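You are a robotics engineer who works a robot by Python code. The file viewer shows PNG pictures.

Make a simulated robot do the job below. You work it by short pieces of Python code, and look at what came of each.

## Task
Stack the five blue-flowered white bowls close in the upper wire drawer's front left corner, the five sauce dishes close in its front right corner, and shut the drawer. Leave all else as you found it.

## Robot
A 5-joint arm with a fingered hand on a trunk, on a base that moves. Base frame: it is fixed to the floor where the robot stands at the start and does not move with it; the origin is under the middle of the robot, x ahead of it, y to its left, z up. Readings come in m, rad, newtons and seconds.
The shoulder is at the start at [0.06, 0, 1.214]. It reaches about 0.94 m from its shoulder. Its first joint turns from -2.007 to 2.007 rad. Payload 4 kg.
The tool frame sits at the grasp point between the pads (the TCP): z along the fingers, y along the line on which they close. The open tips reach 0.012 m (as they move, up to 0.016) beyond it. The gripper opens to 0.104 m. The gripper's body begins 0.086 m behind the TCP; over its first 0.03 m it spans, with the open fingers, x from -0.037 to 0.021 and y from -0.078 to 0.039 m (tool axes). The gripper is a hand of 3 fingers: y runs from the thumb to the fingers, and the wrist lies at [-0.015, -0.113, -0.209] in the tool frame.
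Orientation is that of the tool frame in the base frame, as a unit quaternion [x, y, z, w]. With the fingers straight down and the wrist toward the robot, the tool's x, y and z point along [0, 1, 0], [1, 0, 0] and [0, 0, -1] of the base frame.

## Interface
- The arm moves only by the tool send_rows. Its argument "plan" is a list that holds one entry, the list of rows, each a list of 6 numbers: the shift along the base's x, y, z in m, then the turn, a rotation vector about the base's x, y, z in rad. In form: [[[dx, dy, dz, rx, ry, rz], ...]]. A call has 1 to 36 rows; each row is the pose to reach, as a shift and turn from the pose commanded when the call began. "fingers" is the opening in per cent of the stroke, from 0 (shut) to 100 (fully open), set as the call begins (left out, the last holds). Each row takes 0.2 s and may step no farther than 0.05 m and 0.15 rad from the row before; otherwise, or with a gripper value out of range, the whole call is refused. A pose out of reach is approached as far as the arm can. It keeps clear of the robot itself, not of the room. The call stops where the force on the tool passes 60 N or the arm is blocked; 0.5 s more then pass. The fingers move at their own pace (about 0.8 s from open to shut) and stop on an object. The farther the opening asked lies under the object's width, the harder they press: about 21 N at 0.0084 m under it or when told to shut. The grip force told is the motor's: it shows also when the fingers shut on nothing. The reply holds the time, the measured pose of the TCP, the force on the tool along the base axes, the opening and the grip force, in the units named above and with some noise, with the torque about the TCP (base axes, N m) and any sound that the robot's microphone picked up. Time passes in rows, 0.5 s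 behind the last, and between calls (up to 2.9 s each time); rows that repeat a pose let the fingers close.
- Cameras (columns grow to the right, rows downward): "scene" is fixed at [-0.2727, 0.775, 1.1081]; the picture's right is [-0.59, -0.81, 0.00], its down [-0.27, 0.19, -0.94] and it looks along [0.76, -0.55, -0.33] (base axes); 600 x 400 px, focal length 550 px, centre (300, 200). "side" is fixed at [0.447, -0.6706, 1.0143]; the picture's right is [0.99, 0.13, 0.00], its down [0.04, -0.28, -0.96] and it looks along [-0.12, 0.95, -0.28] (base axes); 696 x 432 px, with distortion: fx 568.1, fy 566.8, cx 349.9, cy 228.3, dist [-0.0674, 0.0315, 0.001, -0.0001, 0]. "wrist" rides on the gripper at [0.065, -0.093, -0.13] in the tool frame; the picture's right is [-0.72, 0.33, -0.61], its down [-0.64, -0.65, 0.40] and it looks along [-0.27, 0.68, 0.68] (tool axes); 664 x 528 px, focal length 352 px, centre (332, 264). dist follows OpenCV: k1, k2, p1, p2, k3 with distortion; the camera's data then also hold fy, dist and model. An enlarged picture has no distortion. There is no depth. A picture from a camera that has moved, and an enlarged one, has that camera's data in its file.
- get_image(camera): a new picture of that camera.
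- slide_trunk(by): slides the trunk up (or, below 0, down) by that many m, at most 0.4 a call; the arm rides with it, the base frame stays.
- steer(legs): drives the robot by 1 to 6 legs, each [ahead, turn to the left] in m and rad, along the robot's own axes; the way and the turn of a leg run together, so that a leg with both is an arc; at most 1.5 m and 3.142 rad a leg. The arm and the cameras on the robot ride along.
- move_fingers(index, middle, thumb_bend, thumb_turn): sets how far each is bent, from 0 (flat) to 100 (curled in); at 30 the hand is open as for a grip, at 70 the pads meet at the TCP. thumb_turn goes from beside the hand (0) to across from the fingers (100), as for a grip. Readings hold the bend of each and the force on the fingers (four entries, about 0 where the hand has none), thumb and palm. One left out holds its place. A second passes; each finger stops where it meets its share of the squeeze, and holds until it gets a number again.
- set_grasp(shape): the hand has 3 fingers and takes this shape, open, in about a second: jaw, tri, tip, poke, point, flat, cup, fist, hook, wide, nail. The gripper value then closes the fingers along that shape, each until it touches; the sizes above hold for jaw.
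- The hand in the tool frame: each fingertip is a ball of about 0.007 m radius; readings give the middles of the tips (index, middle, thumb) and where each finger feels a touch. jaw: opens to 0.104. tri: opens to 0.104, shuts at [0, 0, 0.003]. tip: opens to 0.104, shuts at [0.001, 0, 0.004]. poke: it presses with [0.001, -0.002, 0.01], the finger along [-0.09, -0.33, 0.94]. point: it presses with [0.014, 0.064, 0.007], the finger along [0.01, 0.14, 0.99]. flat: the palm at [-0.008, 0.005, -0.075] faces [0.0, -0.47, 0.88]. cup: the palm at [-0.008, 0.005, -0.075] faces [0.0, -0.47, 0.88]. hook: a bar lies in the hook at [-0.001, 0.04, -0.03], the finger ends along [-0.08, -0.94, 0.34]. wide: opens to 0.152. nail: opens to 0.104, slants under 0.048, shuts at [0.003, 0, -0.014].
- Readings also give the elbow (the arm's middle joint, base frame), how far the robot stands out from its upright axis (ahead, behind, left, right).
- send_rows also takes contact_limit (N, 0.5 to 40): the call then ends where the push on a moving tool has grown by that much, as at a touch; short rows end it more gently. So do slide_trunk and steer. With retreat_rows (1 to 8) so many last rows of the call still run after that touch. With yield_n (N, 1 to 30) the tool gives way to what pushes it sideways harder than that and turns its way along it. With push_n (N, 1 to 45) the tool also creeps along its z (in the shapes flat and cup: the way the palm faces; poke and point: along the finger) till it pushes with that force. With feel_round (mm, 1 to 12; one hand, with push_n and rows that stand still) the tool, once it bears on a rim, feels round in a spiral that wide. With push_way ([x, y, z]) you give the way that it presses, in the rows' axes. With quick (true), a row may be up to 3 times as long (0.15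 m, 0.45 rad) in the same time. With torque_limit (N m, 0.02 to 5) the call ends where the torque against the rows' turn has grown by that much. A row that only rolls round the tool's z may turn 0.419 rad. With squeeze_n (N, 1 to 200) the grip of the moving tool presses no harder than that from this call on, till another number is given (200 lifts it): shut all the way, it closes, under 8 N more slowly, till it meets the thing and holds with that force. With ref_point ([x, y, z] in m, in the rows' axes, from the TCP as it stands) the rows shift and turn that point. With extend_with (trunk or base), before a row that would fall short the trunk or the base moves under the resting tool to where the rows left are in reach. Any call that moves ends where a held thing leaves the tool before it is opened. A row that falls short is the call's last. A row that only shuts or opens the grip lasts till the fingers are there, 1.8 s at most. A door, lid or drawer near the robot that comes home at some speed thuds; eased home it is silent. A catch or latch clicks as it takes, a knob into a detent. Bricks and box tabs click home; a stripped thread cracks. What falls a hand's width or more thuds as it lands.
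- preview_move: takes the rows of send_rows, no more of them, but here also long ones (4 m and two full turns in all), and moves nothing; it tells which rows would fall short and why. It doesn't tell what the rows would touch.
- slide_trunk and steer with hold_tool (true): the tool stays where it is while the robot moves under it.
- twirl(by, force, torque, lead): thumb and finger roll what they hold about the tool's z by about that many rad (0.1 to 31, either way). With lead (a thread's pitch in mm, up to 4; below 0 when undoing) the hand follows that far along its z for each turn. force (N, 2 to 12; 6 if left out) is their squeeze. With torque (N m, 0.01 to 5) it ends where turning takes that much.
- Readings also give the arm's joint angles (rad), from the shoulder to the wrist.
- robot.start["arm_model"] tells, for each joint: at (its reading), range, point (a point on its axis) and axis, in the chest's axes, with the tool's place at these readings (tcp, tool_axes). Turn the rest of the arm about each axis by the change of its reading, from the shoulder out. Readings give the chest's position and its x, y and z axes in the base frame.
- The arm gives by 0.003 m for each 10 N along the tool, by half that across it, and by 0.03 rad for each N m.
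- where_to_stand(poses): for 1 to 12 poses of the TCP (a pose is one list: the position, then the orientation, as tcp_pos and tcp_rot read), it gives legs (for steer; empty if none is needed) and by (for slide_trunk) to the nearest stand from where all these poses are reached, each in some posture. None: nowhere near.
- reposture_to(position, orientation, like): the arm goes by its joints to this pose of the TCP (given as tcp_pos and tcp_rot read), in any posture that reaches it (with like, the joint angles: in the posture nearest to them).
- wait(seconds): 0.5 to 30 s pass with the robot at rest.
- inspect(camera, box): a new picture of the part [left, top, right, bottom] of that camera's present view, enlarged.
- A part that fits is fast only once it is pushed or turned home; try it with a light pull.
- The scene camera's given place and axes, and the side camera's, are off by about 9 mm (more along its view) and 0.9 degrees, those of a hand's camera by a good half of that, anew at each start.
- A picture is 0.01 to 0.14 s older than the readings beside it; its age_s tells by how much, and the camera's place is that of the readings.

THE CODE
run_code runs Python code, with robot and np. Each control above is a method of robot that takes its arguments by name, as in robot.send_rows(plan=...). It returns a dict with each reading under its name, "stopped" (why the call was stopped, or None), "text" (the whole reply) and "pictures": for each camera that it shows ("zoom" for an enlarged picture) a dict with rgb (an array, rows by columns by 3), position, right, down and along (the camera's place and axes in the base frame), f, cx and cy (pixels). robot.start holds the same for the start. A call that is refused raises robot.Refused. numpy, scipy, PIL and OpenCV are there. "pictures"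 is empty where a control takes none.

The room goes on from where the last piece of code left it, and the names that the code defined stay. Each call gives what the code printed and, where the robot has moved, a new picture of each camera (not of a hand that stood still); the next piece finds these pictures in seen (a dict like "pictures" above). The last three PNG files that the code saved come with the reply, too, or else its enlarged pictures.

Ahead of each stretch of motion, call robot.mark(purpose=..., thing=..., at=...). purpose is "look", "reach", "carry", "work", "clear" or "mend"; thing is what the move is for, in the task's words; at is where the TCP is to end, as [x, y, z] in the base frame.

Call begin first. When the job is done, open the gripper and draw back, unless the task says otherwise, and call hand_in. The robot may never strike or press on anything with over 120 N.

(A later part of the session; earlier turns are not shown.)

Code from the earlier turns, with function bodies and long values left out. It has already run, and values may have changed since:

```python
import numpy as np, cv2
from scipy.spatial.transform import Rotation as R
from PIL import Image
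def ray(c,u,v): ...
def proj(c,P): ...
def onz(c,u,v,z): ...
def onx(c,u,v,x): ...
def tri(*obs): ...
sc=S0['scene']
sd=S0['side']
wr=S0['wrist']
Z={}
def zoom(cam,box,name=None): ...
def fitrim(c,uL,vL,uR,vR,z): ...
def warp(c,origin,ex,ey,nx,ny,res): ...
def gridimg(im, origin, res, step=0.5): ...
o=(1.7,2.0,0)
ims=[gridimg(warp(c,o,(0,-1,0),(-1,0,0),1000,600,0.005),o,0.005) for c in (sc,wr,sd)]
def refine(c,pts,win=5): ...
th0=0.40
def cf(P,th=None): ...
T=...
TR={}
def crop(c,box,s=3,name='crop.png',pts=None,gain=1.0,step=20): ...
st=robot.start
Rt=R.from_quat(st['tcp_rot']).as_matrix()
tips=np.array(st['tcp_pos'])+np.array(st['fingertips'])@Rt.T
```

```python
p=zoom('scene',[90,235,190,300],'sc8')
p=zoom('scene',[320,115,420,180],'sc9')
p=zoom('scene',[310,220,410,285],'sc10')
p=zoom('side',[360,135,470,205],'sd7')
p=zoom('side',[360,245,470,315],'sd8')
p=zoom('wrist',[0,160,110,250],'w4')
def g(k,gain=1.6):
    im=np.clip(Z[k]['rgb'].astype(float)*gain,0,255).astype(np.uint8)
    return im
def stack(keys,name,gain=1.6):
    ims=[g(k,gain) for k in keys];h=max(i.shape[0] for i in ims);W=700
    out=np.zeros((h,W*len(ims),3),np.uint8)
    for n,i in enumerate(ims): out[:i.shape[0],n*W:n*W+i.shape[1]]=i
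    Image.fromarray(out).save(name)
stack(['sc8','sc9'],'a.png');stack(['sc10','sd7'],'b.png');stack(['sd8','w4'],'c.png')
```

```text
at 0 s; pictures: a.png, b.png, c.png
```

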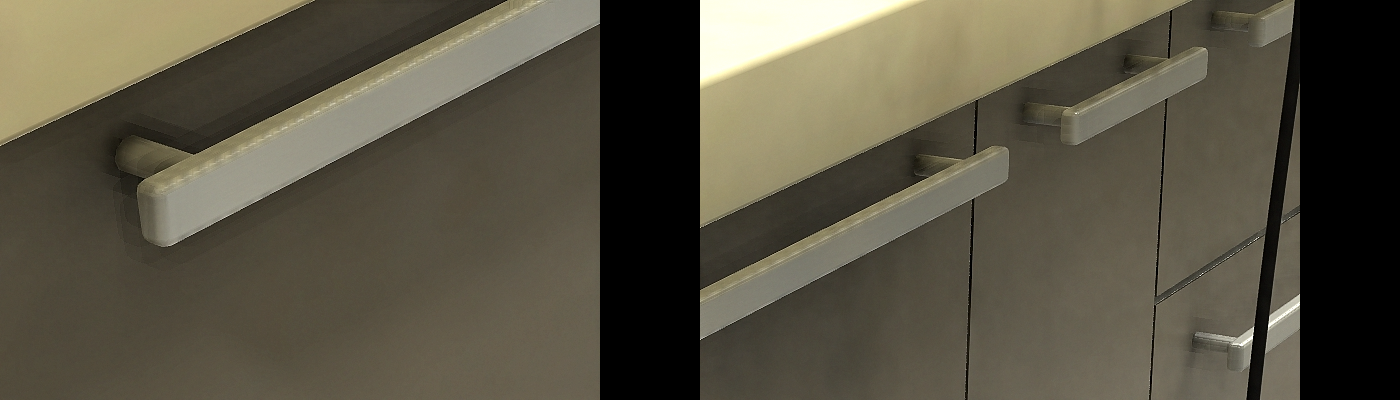

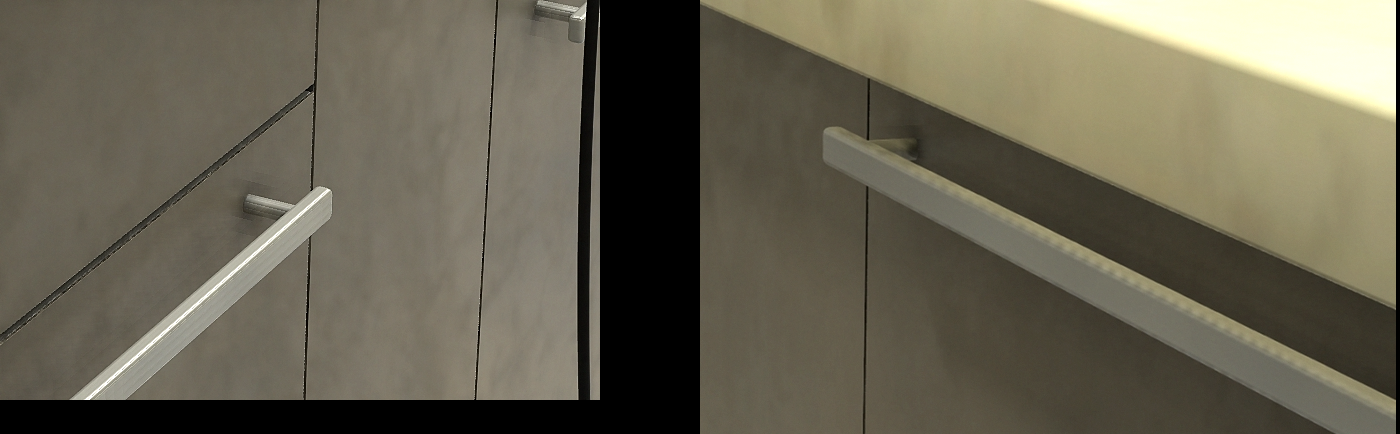

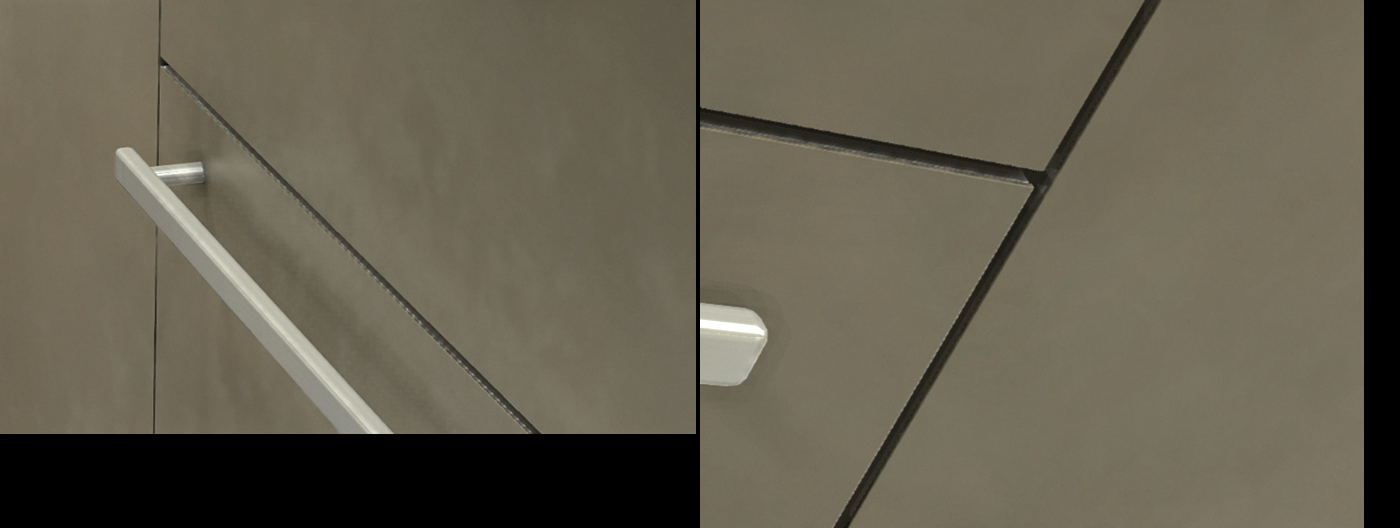

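```python
from scipy.optimize import least_squares
def camkey(k): return 'scene' if k.startswith('sc') else ('side' if k.startswith('sd') else 'wrist')
def corr(c,x):
    # x: dpos (cam axes), drot (cam axes)
    M=np.stack([c['right'],c['down'],c['along']],1)
    U,_,Vt=np.linalg.svd(M);M=U@Vt
    M2=M@R.from_rotvec(x[3:6]).as_matrix()
    d=dict(c);d['position']=np.array(c['position'])+M@x[:3];d['right'],d['down'],d['along']=M2.T
    return d
def wf(P,th):
    P=np.asarray(P,float);c,s=np.cos(th),np.sin(th)
    return np.stack([c*P[...,0]-s*P[...,1],s*P[...,0]+c*P[...,1],P[...,2]],-1)
Z['sc']=sc;Z['sd']=sd;Z['w']=wr
names=dict(th=0.4,t=0.3,a0=0.505,b0=-0.935,uh=0.56,zh1=0.807,zh2=0.55,vL=0.41,vR=-0.3,uf=0.59,zg=0.6,vgL=0.45,vgR=-0.35,ue=0.55,zb=0.85,zr=0.95,rb=0.057,
  Au=0.74,Av=0.33,Bu=0.72,Bv=0.2,Cu=0.65,Cv=-0.06,Du=0.68,Dv=-0.28)
keys=list(names)
tileidx={'sc5':[(0,-1),(0,-2),(-1,-2),(-1,-3),(-1,-1),(0,0),(-1,0),(-1,1),(-1,-4),(-1,-5)],'w1':[(0,0),(0,-1)],'w2':[(-3,-3),(-3,-4),(-3,-5),(-4,-5),(-4,-4),(-3,-2)],'sd4':[(-1,6),(0,5)]}
def circ(cx,cy,z,r,n=180):
    a=np.linspace(0,2*np.pi,n,endpoint=False);return np.stack([cx+r*np.cos(a),cy+r*np.sin(a),np.full(n,z)],1)
def linedist(c,P0,P1,u,v):
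    a,b=proj(c,np.array([P0,P1]));d=(b-a)/np.linalg.norm(b-a);q=np.array([u,v])-a
    return d[0]*q[1]-d[1]*q[0]
rims=[('A','sc1',47,328,117),('B','sc1',339,581,80),('C','sc3',55,352,162),('D','sc3',291,546,100),('C','sd2',206,580,213),('B','sd2',64,344,164),('A','sd2',-2,249,147)]
def res(x,verbose=False):
    X={'scene':x[:6],'side':x[6:12],'wrist':x[12:18]};m=dict(zip(keys,x[18:]));th=m['th']
    C={k:corr(Z[k],X[camkey(k)]) for k in ['sc','sd','w','sc1','sc3','sc5','sc6','sc7','sc8','sc9','sc10','sd2','sd4','sd5','sd7','sd8','w1','w2','w4']}
    r=[];lab=[]
    def add(l,v):
        v=np.atleast_1d(v);r.extend(v)
        if verbose: print(l,np.round(v,1))
    add('prior',np.concatenate([x[:3]/[.006,.006,.01],x[3:6]/.011,x[6:9]/[.006,.006,.01],x[9:12]/.011,x[12:15]/.004,x[15:18]/.006]))
    add('t',(m['t']-0.3)/0.002)
    for k,ii in tileidx.items():
        for (i,j),q in zip(ii,TR[k]):
            add('tile'+k,(proj(C[k],wf([m['a0']+i*m['t'],m['b0']+j*m['t'],0],th))[0]-q)/1.0)
    for k,pts,s in [('sd5',[(486,335),(461,353),(329,380)],2.5),('sc7',[(256,144),(283,147),(321,297)],2.5),('w',[(351,249),(370,268),(268,463)],3)]:
        add('tips'+k,((proj(C[k],tips)-np.array(pts))/s).ravel())
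    for k,P,q in [('sc8',('uh','vL','zh1'),(153,212)),('sd7',('uh','vL','zh1'),(131,145)),('sc9',('uh','vR','zh1'),(302,164)),('sc10',('uh','vR','zh2'),(324,203)),('w4',('uh','vR','zh2'),(50,340)),('sd8',('uh','vL','zh2'),(124,164)),
                  ('sc10',('uf','vgR','zg'),(314,88)),('w4',('uf','vgR','zg'),(342,180)),('sd8',('uf','vgL','zg'),(160,61))]:
        add(k+str(P),(proj(C[k],wf([m[a] for a in P],th))[0]-q)/2.5)
    for k,vv,q in [('sc6','vgL',(64,210)),('sc6','vgL',(93,398)),('sc9','vgR',(276,100)),('sc9','vgR',(266,398)),('sc10','vgR',(305,398)),('w4','vgR',(142,527)),('w4','vgR',(452,0)),('sd7','vgL',(169,80)),('sd7','vgL',(164,432)),('sd8','vgL',(154,432))]:
        add('vert'+k,linedist(C[k],wf([m['uf'],m[vv],0.4],th),wf([m['uf'],m[vv],0.8],th),*q)/1.5)
    for k,q in [('sc8',(0,145)),('sc8',(316,0)),('sc9',(0,229)),('sc9',(490,0)),('sd7',(0,4)),('sd7',(695,308))]:
        add('edge'+k,linedist(C[k],wf([m['ue'],0.4,m['zb']],th),wf([m['ue'],-0.3,m['zb']],th),*q)/2)
    for b,k,uL,uR,vT in rims:
        q=proj(C[k],wf(circ(m[b+'u'],m[b+'v'],m['zr'],m['rb']),th))
        add('rim'+b+k,np.array([q[:,0].min()-uL,q[:,0].max()-uR,q[:,1].min()-vT])/1.5)
    return np.array(r)
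x0=np.concatenate([np.zeros(18),[names[k] for k in keys]])
sol=least_squares(res,x0,loss='soft_l1',x_scale=0.01)
res(sol.x,True)
CX={'scene':sol.x[:6].copy(),'side':sol.x[6:12].copy(),'wrist':sol.x[12:18].copy()};M=dict(zip(keys,sol.x[18:]))
cov=np.linalg.inv(sol.jac.T@sol.jac);sg=np.sqrt(np.diag(cov))
print(CX);print({k:(round(M[k],4),round(s,4)) for k,s in zip(keys,sg[18:])})
```

```text
prior [ 0.2  0.1  0.2 -1.2 -0.4  0.6 -0.7 -0.2  0.3 -0.5 -0.5  0.2  0.1 -0.   1.2 -0.4  0.3 -0.4]
t [0.3]
tilesc5 [0.  0.1]
tilesc5 [-0.1 -0. ]
tilesc5 [ 0.  -0.1]
tilesc5 [-0.1  0. ]
tilesc5 [0.2 0.1]
tilesc5 [0.1 0. ]
tilesc5 [-0.2 -0. ]
tilesc5 [ 0.2 -0.1]
tilesc5 [0.1 0.1]
tilesc5 [-0.2  0. ]
tilew1 [-0.2 -0.2]
tilew1 [-0.2 -0.3]
tilew2 [0.3 0.4]
tilew2 [ 0.1 -0.1]
tilew2 [ 0.2 -0.2]
tilew2 [ 0.2 -0.1]
tilew2 [-0.1 -0.1]
tilew2 [-0.2  0.2]
tilesd4 [-0.1  0.5]
tilesd4 [-0.   0.1]
tipssd5 [-0.4 -0.2  0.   0.2  0.4 -0.2]
tipssc7 [ 0.5  1.2  0.3  0.5 -0.1 -0.6]
tipsw [-0.2 -0.1 -0.4 -0.2  0.4 -0.4]
sc8('uh', 'vL', 'zh1') [ 0.1 -0.1]
sd7('uh', 'vL', 'zh1') [ 0.3 -0.7]
sc9('uh', 'vR', 'zh1') [-5.4  1.2]
sc10('uh', 'vR', 'zh2') [ 0.3 -0.9]
w4('uh', 'vR', 'zh2') [0.  0.9]
sd8('uh', 'vL', 'zh2') [-0.1 -0.5]
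sc10('uf', 'vgR', 'zg') [0.5 0.1]
w4('uf', 'vgR', 'zg') [1.4 0.1]
sd8('uf', 'vgL', 'zg') [-0.2  0.6]
vertsc6 [0.9]
vertsc6 [-0.6]
vertsc9 [-0.2]
vertsc9 [-0.1]
vertsc10 [0.3]
vertw4 [1.1]
vertw4 [-0.1]
vertsd7 [0.1]
vertsd7 [0.]
vertsd8 [-0.2]
edgesc8 [-0.4]
edgesc8 [0.2]
edgesc9 [0.7]
edgesc9 [-0.4]
edgesd7 [0.]
edgesd7 [-0.]
rimAsc1 [-0.1  0.1  0.2]
rimBsc1 [-0.3  0.4 -0. ]
rimCsc3 [ 0.3 -0.5 -0.7]
rimDsc3 [ 0.3 -0.3  0.2]
rimCsd2 [-0.2  0.1  0.3]
rimBsd2 [-0.3  0.3 -0.1]
rimAsd2 [ 0.2 -0.2  0. ]
{'scene': array([ 0.0014,  0.0004,  0.0018, -0.0135, -0.0041,  0.0067]), 'side': array([-0.0041, -0.0013,  0.0029, -0.0054, -0.0059,  0.0026]), 'wrist': array([ 0.0003, -0.0001,  0.0048, -0.0025,  0.0019, -0.0022])}
{'th': (np.float64(0.3982), np.float64(0.0036)), 't': (np.float64(0.3005), np.float64(0.0007)), 'a0': (np.float64(0.5038), np.float64(0.0019)), 'b0': (np.float64(-0.9375), np.float64(0.003)), 'uh': (np.float64(0.5492), np.float64(0.0017)), 'zh1': (np.float64(0.8027), np.float64(0.0012)), 'zh2': (np.float64(0.5275), np.float64(0.0014)), 'vL': (np.float64(0.4292), np.float64(0.0031)), 'vR': (np.float64(-0.2918), np.float64(0.0021)), 'uf': (np.float64(0.5757), np.float64(0.0018)), 'zg': (np.float64(0.5541), np.float64(0.0014)), 'vgL': (np.float64(0.4657), np.float64(0.0034)), 'vgR': (np.float64(-0.337), np.float64(0.0022)), 'ue': (np.float64(0.5335), np.float64(0.0086)), 'zb': (np.float64(0.8397), np.float64(0.0043)), 'zr': (np.float64(0.9429), np.float64(0.0013)), 'rb': (np.float64(0.0557), np.float64(0.0003)), 'Au': (np.float64(0.7506), np.float64(0.0024)), 'Av': (np.float64(0.3371), np.float64(0.0029)), 'Bu': (np.float64(0.7203), np.float64(0.0022)), 'Bv': (np.float64(0.2118), np.float64(0.0025)), 'Cu': (np.float64(0.6409), np.float64(0.0019)), 'Cv': (np.float64(-0.0436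), np.float64(0.0019)), 'Du': (np.float64(0.6616), np.float64(0.0035)), 'Dv': (np.float64(-0.241), np.float64(0.0054))}
at 0 s; pictures: none, as the robot has not moved
```

```python
TH=M['th'];th0=TH
def C_(k): return corr(Z[k],CX[camkey(k)])
def cc(c,cam): return corr(c,CX[cam])
def W(P): return wf(P,TH)
def onu(c,u,v,U):
    o,d=ray(c,u,v);o2,d2=cf(o),cf(d);return o2+d2*(U-o2[0])/d2[0]
def onv(c,u,v,V):
    o,d=ray(c,u,v);o2,d2=cf(o),cf(d);return o2+d2*(V-o2[1])/d2[1]
def fitbowl(obs,r=None,z=None,x0=(0.8,0.2)):
    def f(x):
        rr=r if r is not None else x[2]; zz=z if z is not None else x[3]; out=[]
        for k,uL,uR,vT in obs:
            c=C_(k) if isinstance(k,str) else k
            q=proj(c,W(circ(x[0],x[1],zz,rr)))
            for a,b in zip((q[:,0].min(),q[:,0].max(),q[:,1].min()),(uL,uR,vT)):
                if b is not None: out.append(a-b)
        return np.array(out+[1e-2*(x[2]-.055),1e-2*(x[3]-.94)])
    s=least_squares(f,[*x0,0.055,0.94],x_scale=0.01);x=s.x.copy()
    if r is not None:x[2]=r
    if z is not None:x[3]=z
    return x,np.round(s.fun[:-2],1)
# counter top from the foot of bowl C and B
def fitfoot(k,uL,uR,vB,cu,cv):
    def f(x):
        q=proj(C_(k),W(circ(cu,cv,x[0],x[1])));return [q[:,0].max()-q[:,0].min()-(uR-uL),q[:,1].max()-vB]
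    return least_squares(f,[0.885,0.025]).x
print('foot C sd',fitfoot('sd2',301,450,413,M['Cu'],M['Cv']),'sc',fitfoot('sc3',147,266,337,M['Cu'],M['Cv']))
print('foot A',fitfoot('sc1',153,266,281,M['Au'],M['Av']))
print('F',fitbowl([('sd1',93,295,140)],r=0.0557,x0=(0.6,0.6)))
print('G',fitbowl([('sd1',176,356,124)],r=0.0557,x0=(0.6,0.8)))
print('H',fitbowl([('sd1',373,574,136)],r=0.0557,x0=(0.7,0.6)))
print('I',fitbowl([('sd1',393,568,119)],r=0.0557,x0=(0.8,0.8)))
print('E',fitbowl([('sd2',254,482,128),('sc1',None,163,38)],x0=(0.9,0.3)))
print('red',fitbowl([('sd2',324,588,136),('sc1',None,227,64)],x0=(0.9,0.3)))
print('fu',fitbowl([('sd3',None,497,78),('sc1',310,511,8)],x0=(0.9,0.1)))
print('d1',fitbowl([('sd1',398,593,209),('sc1',None,59,268)],x0=(0.7,0.5)))
for n,o in dict(d2=('sc2',304,488,114),d3=('sc2',399,561,78),d5=('sc4',244,343,150)).items():
    print(n,fitbowl([o],r=0.046,x0=(0.8,-0.2)))
print('hub',cf(tri((C_('sc5'),397,338),(C_('w1'),362,413))[0]))
print('foot1',cf(onz(C_('sc5'),255,326,0.01)),cf(onz(C_('w1'),200,222,0.01)))
print('foot2',cf(onz(C_('sc5'),484,298,0.01)))
print('cable',[cf(onz(C_('sc5'),*q,0.003)) for q in [(572,375),(540,388),(246,390),(500,382)]])
print('bag',[cf(onz(C_('sd4'),*q,0.02)) for q in [(548,331),(618,316),(515,268),(462,336),(447,306),(517,323)]])
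print('door sill',[cf(onz(C_('sd4'),*q,0.0)) for q in [(236,298),(483,268),(486,278)]])
print('counter end',cf(onz(C_('sd'),321,103,0.885)))
print('charger',cf(tri((C_('sc1'),396,268),(C_('sd1'),393,250))[0]))
print('table',[cf(onz(C_('w2'),*q,0.0)) for q in [(292,381),(320,412),(165,238),(418,527)]])
for q in [(130,375),(103,135),(85,55),(0,52),(0,160),(205,48)]:
    o,d=ray(C_('sd'),*q);print(q,o+d*(-0.1-o[1])/d[1],o+d*(0.1-o[1])/d[1])
```

```text
foot C sd [0.8882 0.0227] sc [0.8891 0.0228]
foot A [0.8881 0.023 ]
F (array([0.6198, 0.6674, 0.0557, 0.943 ]), array([ 0., -0.,  0.]))
G (array([0.722 , 0.8387, 0.0557, 0.9441]), array([ 0., -0.,  0.]))
H (array([0.778 , 0.6485, 0.0557, 0.9436]), array([ 0., -0.,  0.]))
I (array([0.8769, 0.8642, 0.0557, 0.9441]), array([ 0., -0.,  0.]))
E (array([0.8681, 0.3247, 0.0501, 0.9596]), array([  1.4,   1.5, -19.1,   2.1,  20. ]))
red (array([0.8878, 0.2853, 0.0561, 0.9481]), array([-0. , -0. ,  0.1, -0. , -0.1]))
fu (array([0.9102, 0.0719, 0.0564, 0.9464]), array([ 0.4, -2.9,  0.3,  0. ,  3.4]))
d1 (array([0.7184, 0.4819, 0.0482, 0.9144]), array([-0.2, -0.1,  1.1, -0.2, -0.8]))
d2 (array([0.7855, 0.0325, 0.046 , 0.9345]), array([-0.,  0., -0.]))
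d3 (array([ 0.8429, -0.1   ,  0.046 ,  0.933 ]), array([-0.,  0., -0.]))
d5 (array([ 0.6381, -0.9243,  0.046 ,  0.9322]), array([-0.,  0., -0.]))
hub [ 0.3149 -0.6194  0.0881]
foot1 [ 0.5839 -0.6256  0.01  ] [ 0.5817 -0.6215  0.01  ]
foot2 [ 0.2176 -0.9535  0.01  ]
cable [array([ 0.0377, -0.7925,  0.003 ]), array([ 0.0825, -0.7249,  0.003 ]), array([ 0.5291, -0.4518,  0.003 ]), array([ 0.1461, -0.7056,  0.003 ])]
bag [array([0.4502, 0.7831, 0.02  ]), array([0.591 , 0.7985, 0.02  ]), array([0.432 , 1.0405, 0.02  ]), array([0.2924, 0.8095, 0.02  ]), array([0.2768, 0.9244, 0.02  ]), array([0.3989, 0.8262, 0.02  ])]
door sill [array([-0.1331,  1.1062,  0.    ]), array([0.371 , 1.0959, 0.    ]), array([0.371 , 1.0507, 0.    ])]
counter end [0.5478 1.0398 0.885 ]
charger [0.6117 0.3525 0.9111]
table [array([-0.901 , -2.8247,  0.    ]), array([-0.9983, -2.8314,  0.    ]), array([-0.4347, -2.8082,  0.    ]), array([-1.3156, -2.8152,  0.    ])]
(130, 375) [ 0.0924 -0.1     0.6471] [-0.0309  0.1     0.5176]
(103, 135) [ 0.0972 -0.1     0.941 ] [-0.0243  0.1     0.915 ]
(85, 55) [ 0.0872 -0.1     1.0247] [-0.0379  0.1     1.0282]
(0, 52) [-0.0124 -0.1     1.0299] [-0.1726  0.1     1.0352]
(0, 160) [-0.0345 -0.1     0.9122] [-0.2024  0.1     0.8761]
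(205, 48) [ 0.2197 -0.1     1.0292] [0.1413 0.1    1.0343]
at 0 s; pictures: none, as the robot has not moved
```

```python
def enh(rgb,sat=3.0,lo=2,hi=99):
    lab=cv2.cvtColor(cv2.GaussianBlur(rgb,(0,0),0.8),cv2.COLOR_RGB2LAB).astype(np.float32)
    L=lab[...,0];a,b=np.percentile(L,[lo,hi]);lab[...,0]=np.clip((L-a)/(b-a)*255,0,255)
    lab[...,1]=(lab[...,1]-128)*sat+128;lab[...,2]=(lab[...,2]-134)*sat+128
    return cv2.cvtColor(np.clip(lab,0,255).astype(np.uint8),cv2.COLOR_LAB2RGB)
def mosaic(ims,name,cols=2):
    h=max(i.shape[0] for i in ims);w=max(i.shape[1] for i in ims);rows=(len(ims)+cols-1)//cols
    out=np.zeros((h*rows,w*cols,3),np.uint8)
    for n,i in enumerate(ims): out[n//cols*h:n//cols*h+i.shape[0],n%cols*w:n%cols*w+i.shape[1]]=i
    Image.fromarray(out).save(name)
a=[zoom('side',b,'sdz%d'%i)['rgb'] for i,b in enumerate([[352,76,420,120],[408,76,476,120],[450,78,530,135],[620,110,696,180]])]
b=[zoom('scene',b,'scz%d'%i)['rgb'] for i,b in enumerate([[5,105,110,170],[92,95,190,155],[232,80,312,130],[280,68,350,112]])]
mosaic([enh(i) for i in a],'a.png');mosaic([enh(i) for i in b],'b.png')
```

```text
at 0 s; pictures: a.png, b.png
```

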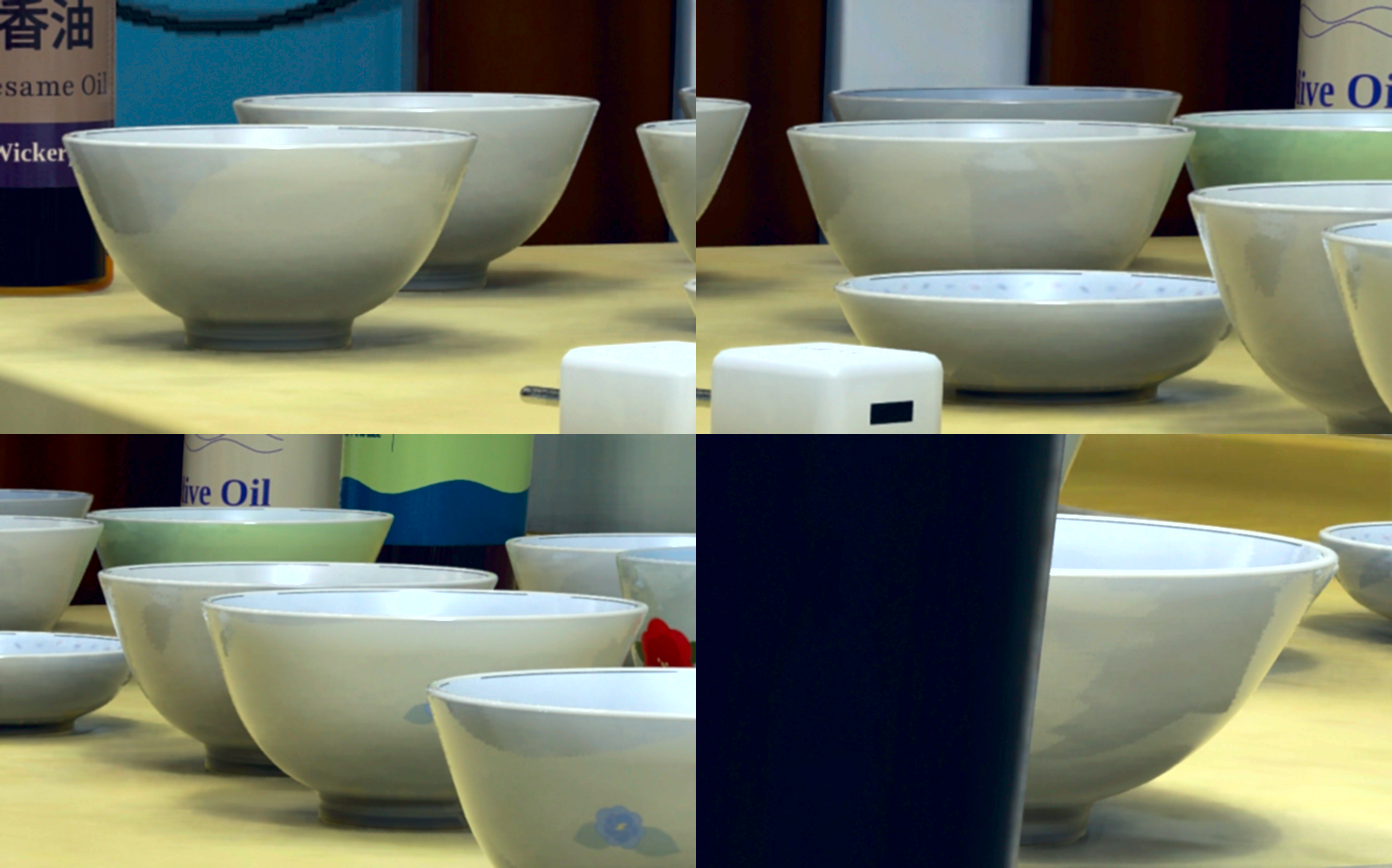

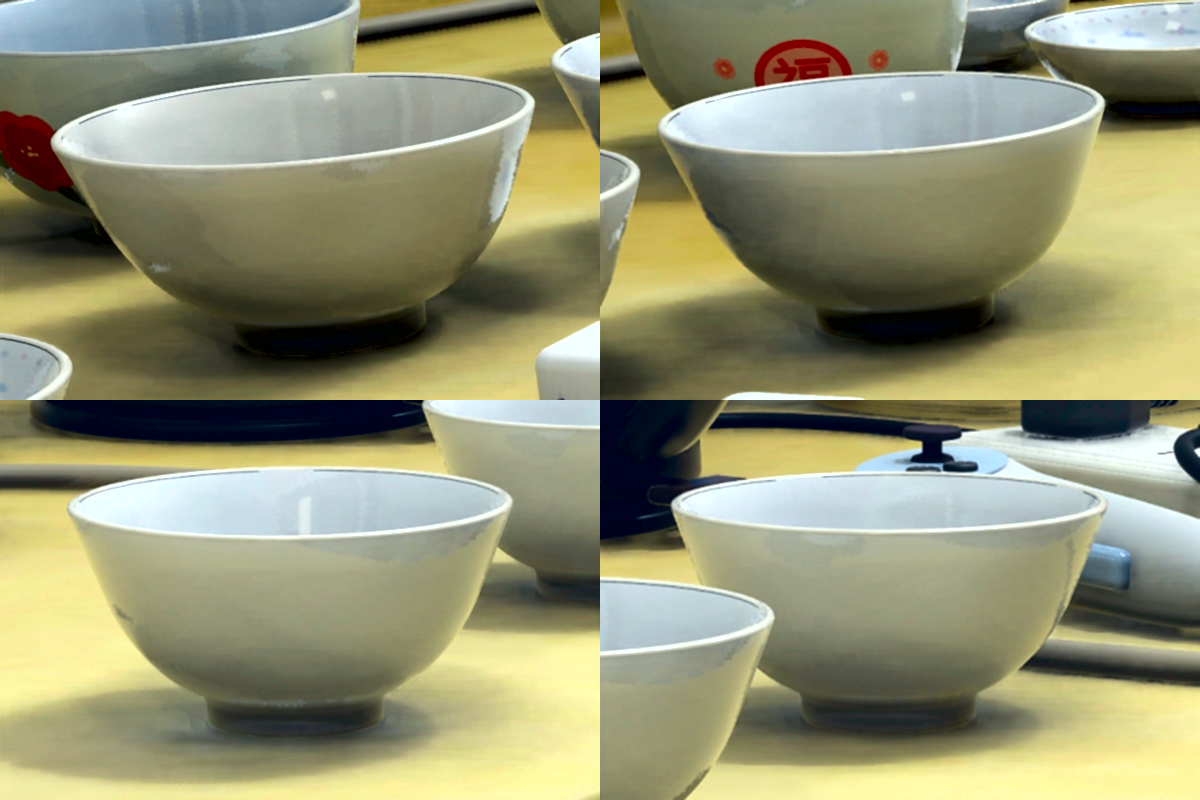

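```python
AM=st['arm_model'];q_at=np.array(AM['at']);JI=[0,1,3,5,6]
QR=np.array(AM['range'])[JI]
def fk(q5,full=False):
    # chest frame
    Rm=np.eye(3);t=np.zeros(3);pts=[]
    for qi,j in zip(q5,JI):
        p=np.array(AM['point'][j]);a=np.array(AM['axis'][j]);a=a/np.linalg.norm(a)
        pts.append(Rm@p+t)
        Rj=R.from_rotvec(a*(qi-q_at[j])).as_matrix()
        t=Rm@(p-Rj@p)+t;Rm=Rm@Rj
    A=np.array(AM['tool_axes']).T;U,_,Vt=np.linalg.svd(A);A=U@Vt
    P=Rm@np.array(AM['tcp'])+t
    return (P,Rm@A,pts) if full else (P,Rm@A)
def q5(r): return np.array(r['joint angles'])[JI]
P,Rm,pts=fk([0,0,0,0,0],True);print(P,Rm,np.array(pts))
P,Rm,pts=fk([0,1.2,1.0,np.pi-0.645-2.2,0],True);print(P,Rm,np.array(pts))
print('roll axis in tool',np.array(AM['tool_axes'])@np.array(AM['axis'][6]), 'wrist in tool',np.array(AM['tool_axes'])@(np.array(AM['point'][5])-np.array(AM['tcp'])))
# tripod
def fpole(x):
    out=[]
    for k,q in [('sd',(614,200)),('sd',(630,10)),('sd',(599,420)),('sc5',(397,338)),('sc5',(421,200)),('w1',(362,413)),('w1',(664,163)),('w',(600,100)),('sc7',(341,10))]:
        out.append(linedist(C_(k),W([x[0],x[1],0.2]),W([x[0],x[1],0.9]),*q))
    return out
s=least_squares(fpole,[0.3,-0.62]);print(s.x,s.fun)
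pole=s.x
for k,q in [('sc5',(397,338)),('w1',(362,413)),('w',(378,292)),('sc5',(452,35))]:
    print(k,onv(C_(k),*q,pole[1]))
print('brace1',cf(tri((C_('sc5'),303,252),(C_('w1'),340,168))[0]))
for z in (0.12,0.16,0.2,0.24):
    print(z,'b1',cf(onz(C_('sc5'),303,252,z)),'b2',cf(onz(C_('sc5'),480,230,z)),'b3',cf(onz(C_('sc5'),543,334,z)))
for n,o in dict(d2=('sc2',304,488,114),d3=('sc2',399,561,78),d5=('sc4',244,343,150)).items():
    print(n,fitbowl([o],z=0.913,x0=(0.8,-0.2)))
```

```text
[0.0954 0.015  0.9295] [[-0.     -0.7986  0.6019]
 [ 1.     -0.     -0.    ]
 [ 0.      0.6019  0.7986]] [[ 0.06    0.     -0.0999]
 [ 0.06    0.      0.0001]
 [ 0.0974 -0.      0.3395]
 [ 0.06   -0.0001  0.6941]
 [ 0.0601 -0.      0.7641]]
[ 0.8118  0.015  -0.2997] [[ 0.0001  1.     -0.0009]
 [ 1.     -0.0001  0.    ]
 [ 0.     -0.0009 -1.    ]] [[ 0.06    0.     -0.0999]
 [ 0.06    0.      0.0001]
 [ 0.3898 -0.0001  0.0882]
 [ 0.6986 -0.0001 -0.0903]
 [ 0.7407 -0.     -0.1463]]
roll axis in tool [0.     0.6018 0.7986] wrist in tool [-0.0151 -0.1134 -0.2092]
[ 0.2916 -0.6265] [ -1.2034  -5.1307   6.8512 -14.8222  -8.9158 -25.9735   2.387   18.5994  16.7824]
sc5 [ 0.3167 -0.6265  0.083 ]
w1 [ 0.3159 -0.6265  0.0783]
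w [ 0.2858 -0.6265  0.6798]
sc5 [ 0.2909 -0.6265  0.6578]
brace1 [ 0.5044 -0.6361  0.1972]
0.12 b1 [ 0.5414 -0.7585  0.12  ] b2 [ 0.253 -1.03   0.12 ] b3 [ 0.0934 -0.7147  0.12  ]
0.16 b1 [ 0.5214 -0.6946  0.16  ] b2 [ 0.2448 -0.9551  0.16  ] b3 [ 0.0916 -0.6526  0.16  ]
0.2 b1 [ 0.5015 -0.6308  0.2   ] b2 [ 0.2365 -0.8802  0.2   ] b3 [ 0.0898 -0.5905  0.2   ]
0.24 b1 [ 0.4815 -0.5669  0.24  ] b2 [ 0.2282 -0.8053  0.24  ] b3 [ 0.088  -0.5284  0.24  ]
d2 (array([ 0.8773, -0.0653,  0.0517,  0.913 ]), array([-0.,  0., -0.]))
d3 (array([ 0.9341, -0.2055,  0.0513,  0.913 ]), array([-0.,  0., -0.]))
d5 (array([ 0.7027, -1.1153,  0.051 ,  0.913 ]), array([-0.,  0., -0.]))
at 0 s; pictures: none, as the robot has not moved
```

```python
from scipy.interpolate import PchipInterpolator
L1=np.hypot(0.0374,0.3395);O1=np.arctan2(0.0374,0.3395);L2=np.hypot(0.0374,0.3546);O2=-np.arctan2(0.0374,0.3546)
WT=np.array([-0.0151,-0.1134,-0.2092])  # wrist in tool
R00=fk([0,0,0,0,0])[1]
class St: pass
G=St()
def upd(r,reset=False):
    G.r=r;G.p=np.array(r['tcp_pos']);G.R=R.from_quat(r['tcp_rot']).as_matrix()
    G.ch=np.array(r['chest position']);ax=np.array(r['chest axes']);G.hd=np.arctan2(ax[0][1],ax[0][0]);G.q=q5(r)
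    if reset or not hasattr(G,'cp'): G.cp=G.p.copy();G.cR=G.R.copy()
upd(st,True)
def Rz(a): return R.from_rotvec([0,0,a]).as_matrix()
def Ry(a): return R.from_rotvec([0,a,0]).as_matrix()
def Rtool(az,phi,roll): return Rz(az)@Ry(phi)@Rz(roll)@R00     # az in the world
def shoulder(ch=None,hd=None):
    ch=G.ch if ch is None else ch;hd=G.hd if hd is None else hd
    return ch+Rz(hd)@np.array([0.06,0,0])
def cfg2pose(c,sh=None):
    # c = az(world), wrist radial, wrist z, phi, roll
    sh=shoulder() if sh is None else sh
    Rm=Rtool(c[0],c[3],c[4]);w=np.array([sh[0]+c[1]*np.cos(c[0]),sh[1]+c[1]*np.sin(c[0]),c[2]])
    return w-Rm@WT,Rm
def cfg2q(c,sh=None,hd=None):
    sh=shoulder() if sh is None else sh;hd=G.hd if hd is None else hd
    r,z=c[1],c[2]-sh[2];d=np.hypot(r,z)
    if d>L1+L2-1e-4: return None
    a=np.arctan2(r,z);A=np.arccos((L1**2+d*d-L2**2)/(2*L1*d));B=np.arccos((L2**2+d*d-L1**2)/(2*L2*d))
    q2=a-A-O1;q24=a+B-O2
    return np.array([-((c[0]-hd+np.pi)%(2*np.pi)-np.pi),q2,q24-q2,c[3]-q24,c[4]])
def okq(q,m=0.0): return q is not None and np.all(q>=QR[:,0]+m-0.006) and np.all(q<=QR[:,1]-m+0.006)
def curcfg():
    q=G.q;sh=shoulder();w=G.p+G.R@WT
    az=G.hd-q[0]
    return np.array([az,(w-sh)@np.array([np.cos(az),np.sin(az),0]),w[2],q[1]+q[2]+q[3],q[4]])
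def ik(P,phi,roll=None,yaw=None,ref=(0,0,0),sh=None):
    # P world position of the tool point ref; yaw: world direction of the finger side (for a hand near vertical)
    sh=shoulder() if sh is None else sh
    az=np.arctan2(P[1]-sh[1],P[0]-sh[0])
    for i in range(40):
        ro=roll if yaw is None else ((az-yaw+np.pi)%(2*np.pi)-np.pi)
        w=np.array(P)+Rtool(az,phi,ro)@(WT-np.array(ref))
        az=0.5*az+0.5*np.arctan2(w[1]-sh[1],w[0]-sh[0])
    return np.array([az,np.hypot(*(w-sh)[:2]),w[2],phi,ro])
def dense(cs,n=400):
    cs=np.array(cs);ps=[cfg2pose(c) for c in cs]
    d=[max(np.linalg.norm(ps[i+1][0]-ps[i][0]),0.33*np.linalg.norm((cs[i+1]-cs[i])[[0,3,4]]),1e-3) for i in range(len(cs)-1)]
    t=np.concatenate([[0],np.cumsum(d)])
    return PchipInterpolator(t,cs,axis=0)(np.linspace(0,t[-1],n))
def sample(D,v=0.046,w=0.138,ein=2,eout=3):
    ps=[cfg2pose(c) for c in D]
    s=[0]
    for a,b in zip(ps[:-1],ps[1:]):
        s.append(s[-1]+max(np.linalg.norm(b[0]-a[0])/v,R.from_matrix(b[1]@a[1].T).magnitude()/w,1e-9))
    s=np.array(s);n=1
    while True:
        wts=np.array([min(1,(i+1)/(ein+0.5) if ein else 1,(n-i)/(eout+0.5) if eout else 1) for i in range(n)])
        if wts.sum()>=s[-1]: break
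        n+=1
    ss=np.cumsum(wts)/wts.sum()*s[-1]
    return np.stack([np.interp(ss,s,D[:,k]) for k in range(5)],1)
def rows_of(cs):
    out=[]
    for c in cs:
        p,Rm=cfg2pose(c);out.append([*(p-G.cp),*R.from_matrix(Rm@G.cR.T).as_rotvec()])
    return [[float(x) for x in r] for r in out]
def show(r):
    print('t',r['clock'],'stopped',r['stopped'],'tcp(uvz)',cf(np.array(r['tcp_pos'])),'F',cf(np.array(r['force'])),'T',r['torque'],'w',r['width'],'grip',r['grip_force'],'q',q5(r))
    for l in r['text'].split('\n'):
        if not any(l.startswith(k+':') for k in robot.start): print('  |',l)
def send(cs,**kw):
    cs=np.array(cs);bad=[i for i,c in enumerate(cs) if not okq(cfg2q(c))]
    if bad: print('WARNING out of range rows',bad,[cfg2q(cs[i]) for i in bad[:2]])
    n=int(np.ceil(len(cs)/36));r=None
    for part in np.array_split(cs,n):
        tgt=cfg2pose(part[-1])
        r=robot.send_rows(plan=[rows_of(part)],**kw);upd(r,reset=r['stopped'] is not None)
        if r['stopped'] is not None: break
        G.cp,G.cR=tgt
    show(r);print('  err',G.p-tgt[0],R.from_matrix(G.R@tgt[1].T).as_rotvec())
    return r
c0=curcfg();print(c0,cfg2q(c0),cfg2pose(c0)[0],G.p)
c1=np.array([-0.42,0.31,1.17,np.radians(178),-1.9])
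cm=np.array([-0.52,0.22,0.97,np.radians(146),-0.9])
cs=sample(dense([c0,cm,c1]),eout=2);print(len(cs))
for c in cs: print(cf(cfg2pose(c)[0]),cfg2q(c),okq(cfg2q(c)))
print(robot.preview_move(plan=[rows_of(cs)])['text'])
```

```text
[-0.571   0.0856  0.8767  2.002   0.047 ] [ 0.571   1.6966  2.3133 -2.0079  0.047 ] [ 0.3081 -0.1404  0.7469] [ 0.3083 -0.1402  0.747 ]
19
[ 0.2307 -0.2527  0.7433] [ 0.5695  1.6729  2.3144 -1.9583  0.0008] True
[ 0.2327 -0.2596  0.7376] [ 0.5661  1.6248  2.3178 -1.8597 -0.0914] True
[ 0.2345 -0.2672  0.733 ] [ 0.5612  1.5637  2.3237 -1.7376 -0.2063] True
[ 0.2358 -0.2737  0.7311] [ 0.5557  1.5015  2.3312 -1.6165 -0.3208] True
[ 0.2367 -0.2791  0.7317] [ 0.5496  1.4385  2.3396 -1.496  -0.4349] True
[ 0.2371 -0.2836  0.7346] [ 0.543   1.3748  2.3487 -1.376  -0.5487] True
[ 0.2372 -0.2871  0.7397] [ 0.536   1.311   2.358  -1.2564 -0.662 ] True
[ 0.2369 -0.2897  0.7465] [ 0.5286  1.2471  2.3672 -1.1372 -0.7751] True
[ 0.2365 -0.2915  0.755 ] [ 0.5208  1.1837  2.3761 -1.0186 -0.8878] True
[ 0.236  -0.2926  0.7655] [ 0.5126  1.1186  2.3856 -0.8993 -1.0001] True
[ 0.2358 -0.2931  0.7788] [ 0.5036  1.0483  2.3965 -0.7768 -1.1118] True
[ 0.236  -0.2932  0.7946] [ 0.4938  0.9735  2.4077 -0.6507 -1.2228] True
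[ 0.2364 -0.2927  0.8126] [ 0.4834  0.8946  2.4182 -0.5204 -1.3332] True
[ 0.2372 -0.2917  0.8327] [ 0.4723  0.8123  2.4271 -0.3857 -1.4431] True
[ 0.2382 -0.29    0.8546] [ 0.4606  0.7277  2.4334 -0.2464 -1.5525] True
[ 0.2393 -0.2877  0.8782] [ 0.4484  0.6417  2.4362 -0.1028 -1.6615] True
[ 0.2406 -0.2846  0.9031] [ 0.4357  0.5554  2.4349  0.0448 -1.7701] True
[ 0.2416 -0.2816  0.924 ] [ 0.4253  0.4871  2.4305  0.1653 -1.8567] True
[ 0.242  -0.2799  0.9347] [ 0.42    0.4534  2.4271  0.2262 -1.9   ] True
every row is in reach
fingertips at the last pose, as now bent (base frame): [[0.331, -0.119, 0.896], [0.348, -0.12, 0.895], [0.326, -0.211, 0.969]]
at 0 s; pictures: scene, wrist, side
```

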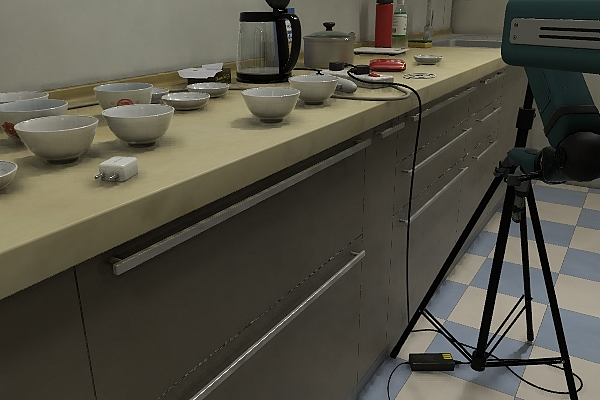

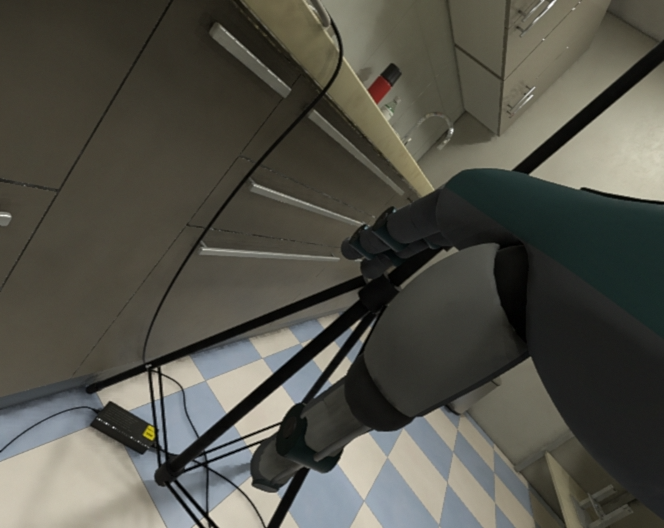

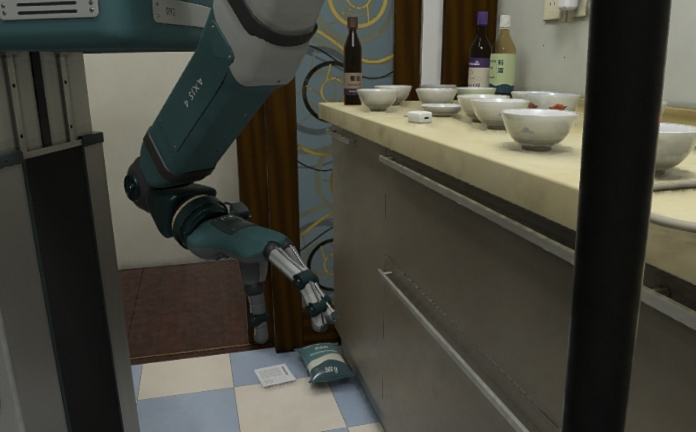

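```python
robot.mark(purpose='look',thing='floor round the base, on the way up to the bowls',at=[float(x) for x in cfg2pose(c1)[0]])
r=send(cs);print(r['stands out'])
V={}
def keep(name,r=None):
    p=(r['pictures'] if r is not None and 'wrist' in r['pictures'] else robot.get_image(camera='wrist')['pictures'])['wrist']
    V[name]=p;return p
keep('v1',r)
o=(1.2,1.5,0)
Image.fromarray(gridimg(warp(cc(V['v1'],'wrist'),o,(0,-1,0),(-1,0,0),1000,800,0.003),o,0.003,0.25)).save('a.png')
```

```text
t 4.3 stopped None tcp(uvz) [ 0.2423 -0.2802  0.9354] F [ 0.0293 -0.4463  0.2   ] T [-0.01, -0.02, 0.01] w 0.1038 grip 0.0 q [ 0.426  0.45   2.426  0.23  -1.904]
  | joints allow a turn about the tool's z of: [0.0, 0.0]
  err [ 0.0004 -0.0002  0.0007] [-0.      0.0001  0.0003]
[0.397, 0.286, 0.326, 0.326]
at 4 s; pictures: scene, wrist, side, a.png
```

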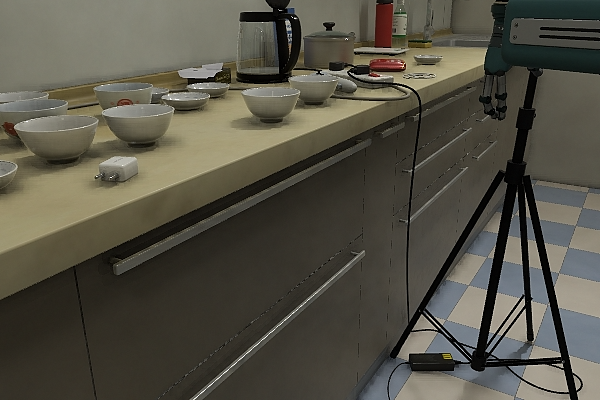

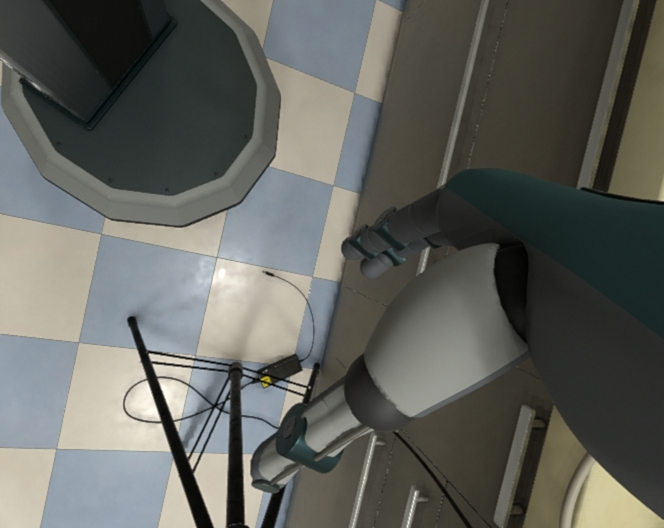

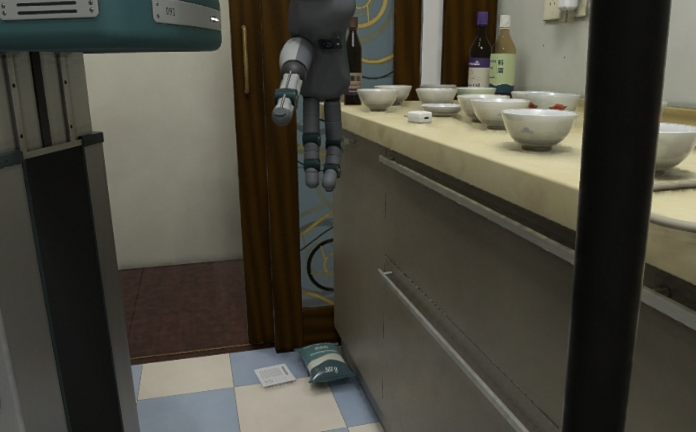

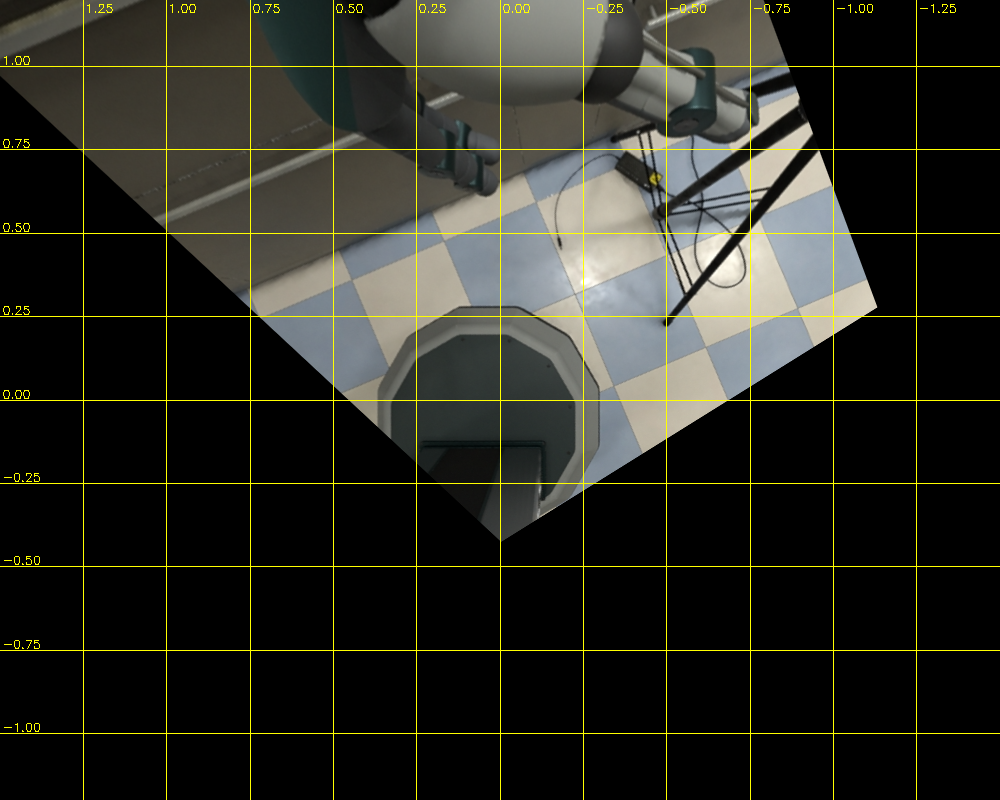

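```python
wc=cc(V['v1'],'wrist')
CAMp=G.R.T@(wc['position']-G.p);CAMR=G.R.T@np.stack([wc['right'],wc['down'],wc['along']],1);print(CAMp,CAMR.T)
def simcam(p,Rm):
    A=Rm@CAMR;return dict(position=p+Rm@CAMp,right=A[:,0],down=A[:,1],along=A[:,2],f=352.1,cx=332.,cy=264.)
HAND=np.array([(664,203),(585,190),(470,168),(440,188),(385,208),(342,245),(365,280),(400,290),(365,350),(330,388),(285,410),(250,460),(260,492),(340,465),(400,432),(527,350),(560,440),(664,528)])
OBJ=dict(A=(0.751,0.337),B=(0.720,0.212),C=(0.641,-0.044),D=(0.662,-0.241),F=(0.62,0.667),G=(0.722,0.839),H=(0.778,0.649),I=(0.877,0.864),E=(1.0,0.42),red=(0.888,0.285),fu=(0.91,0.07),d1=(0.718,0.482),d2=(0.877,-0.065),d3=(0.934,-0.205),d4=(1.0,0.0))
def simview(c,sh=None):
    cam=simcam(*cfg2pose(c,sh));im=np.full((528,664,3),60,np.uint8)
    for k,(u,v) in OBJ.items():
        z,r_=(0.913,0.05) if k[0]=='d' else (0.943,0.056)
        if (W([u,v,z])-cam['position'])@cam['along']<0.1: continue
        for zz,rr in((z,r_),(0.888,0.023)):
            cv2.polylines(im,[proj(cam,W(circ(u,v,zz,rr,40))).astype(np.int32)],True,(255,255,255),1)
        cv2.putText(im,k,tuple(int(x) for x in proj(cam,W([u,v,z]))[0]),0,0.5,(255,255,0),1)
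    ov=im.copy();cv2.fillPoly(ov,[HAND.astype(np.int32)],(0,120,120));im=cv2.addWeighted(im,0.4,ov,0.6,0)
    print('cam',cf(cam['position']),'tcp',cf(cfg2pose(c,sh)[0]));return im
c2=np.array([TH+0.30,0.30,1.15,np.radians(116),-2.98])
c3=c2+[TH,0,0,0,0]
c2b=np.array([TH+0.1,0.29,1.15,np.radians(120),-2.98])
print(cfg2q(c2),cfg2q(c2b))
mosaic([simview(c2),simview(c3,shoulder(hd=TH)),simview(c2b),simview(c2b+[TH,0,0,0,0],shoulder(hd=TH))],'a.png')
```

```text
[ 0.0657 -0.0905 -0.1261] [[-0.719   0.324  -0.6148]
 [-0.6399 -0.6539  0.4037]
 [-0.2712  0.6837  0.6775]]
[-0.6982  0.5113  2.4474 -0.9341 -2.98  ] [-0.4982  0.501   2.4785 -0.8851 -2.98  ]
cam [0.4427 0.0079 1.1313] tcp [0.5628 0.1122 1.076 ]
cam [0.4049 0.1792 1.1313] tcp [0.4751 0.322  1.076 ]
cam [ 0.4297 -0.071   1.1258] tcp [0.564  0.007  1.0605]
cam [0.4235 0.1015 1.1258] tcp [0.517  0.2254 1.0605]
at 4 s; pictures: a.png
```

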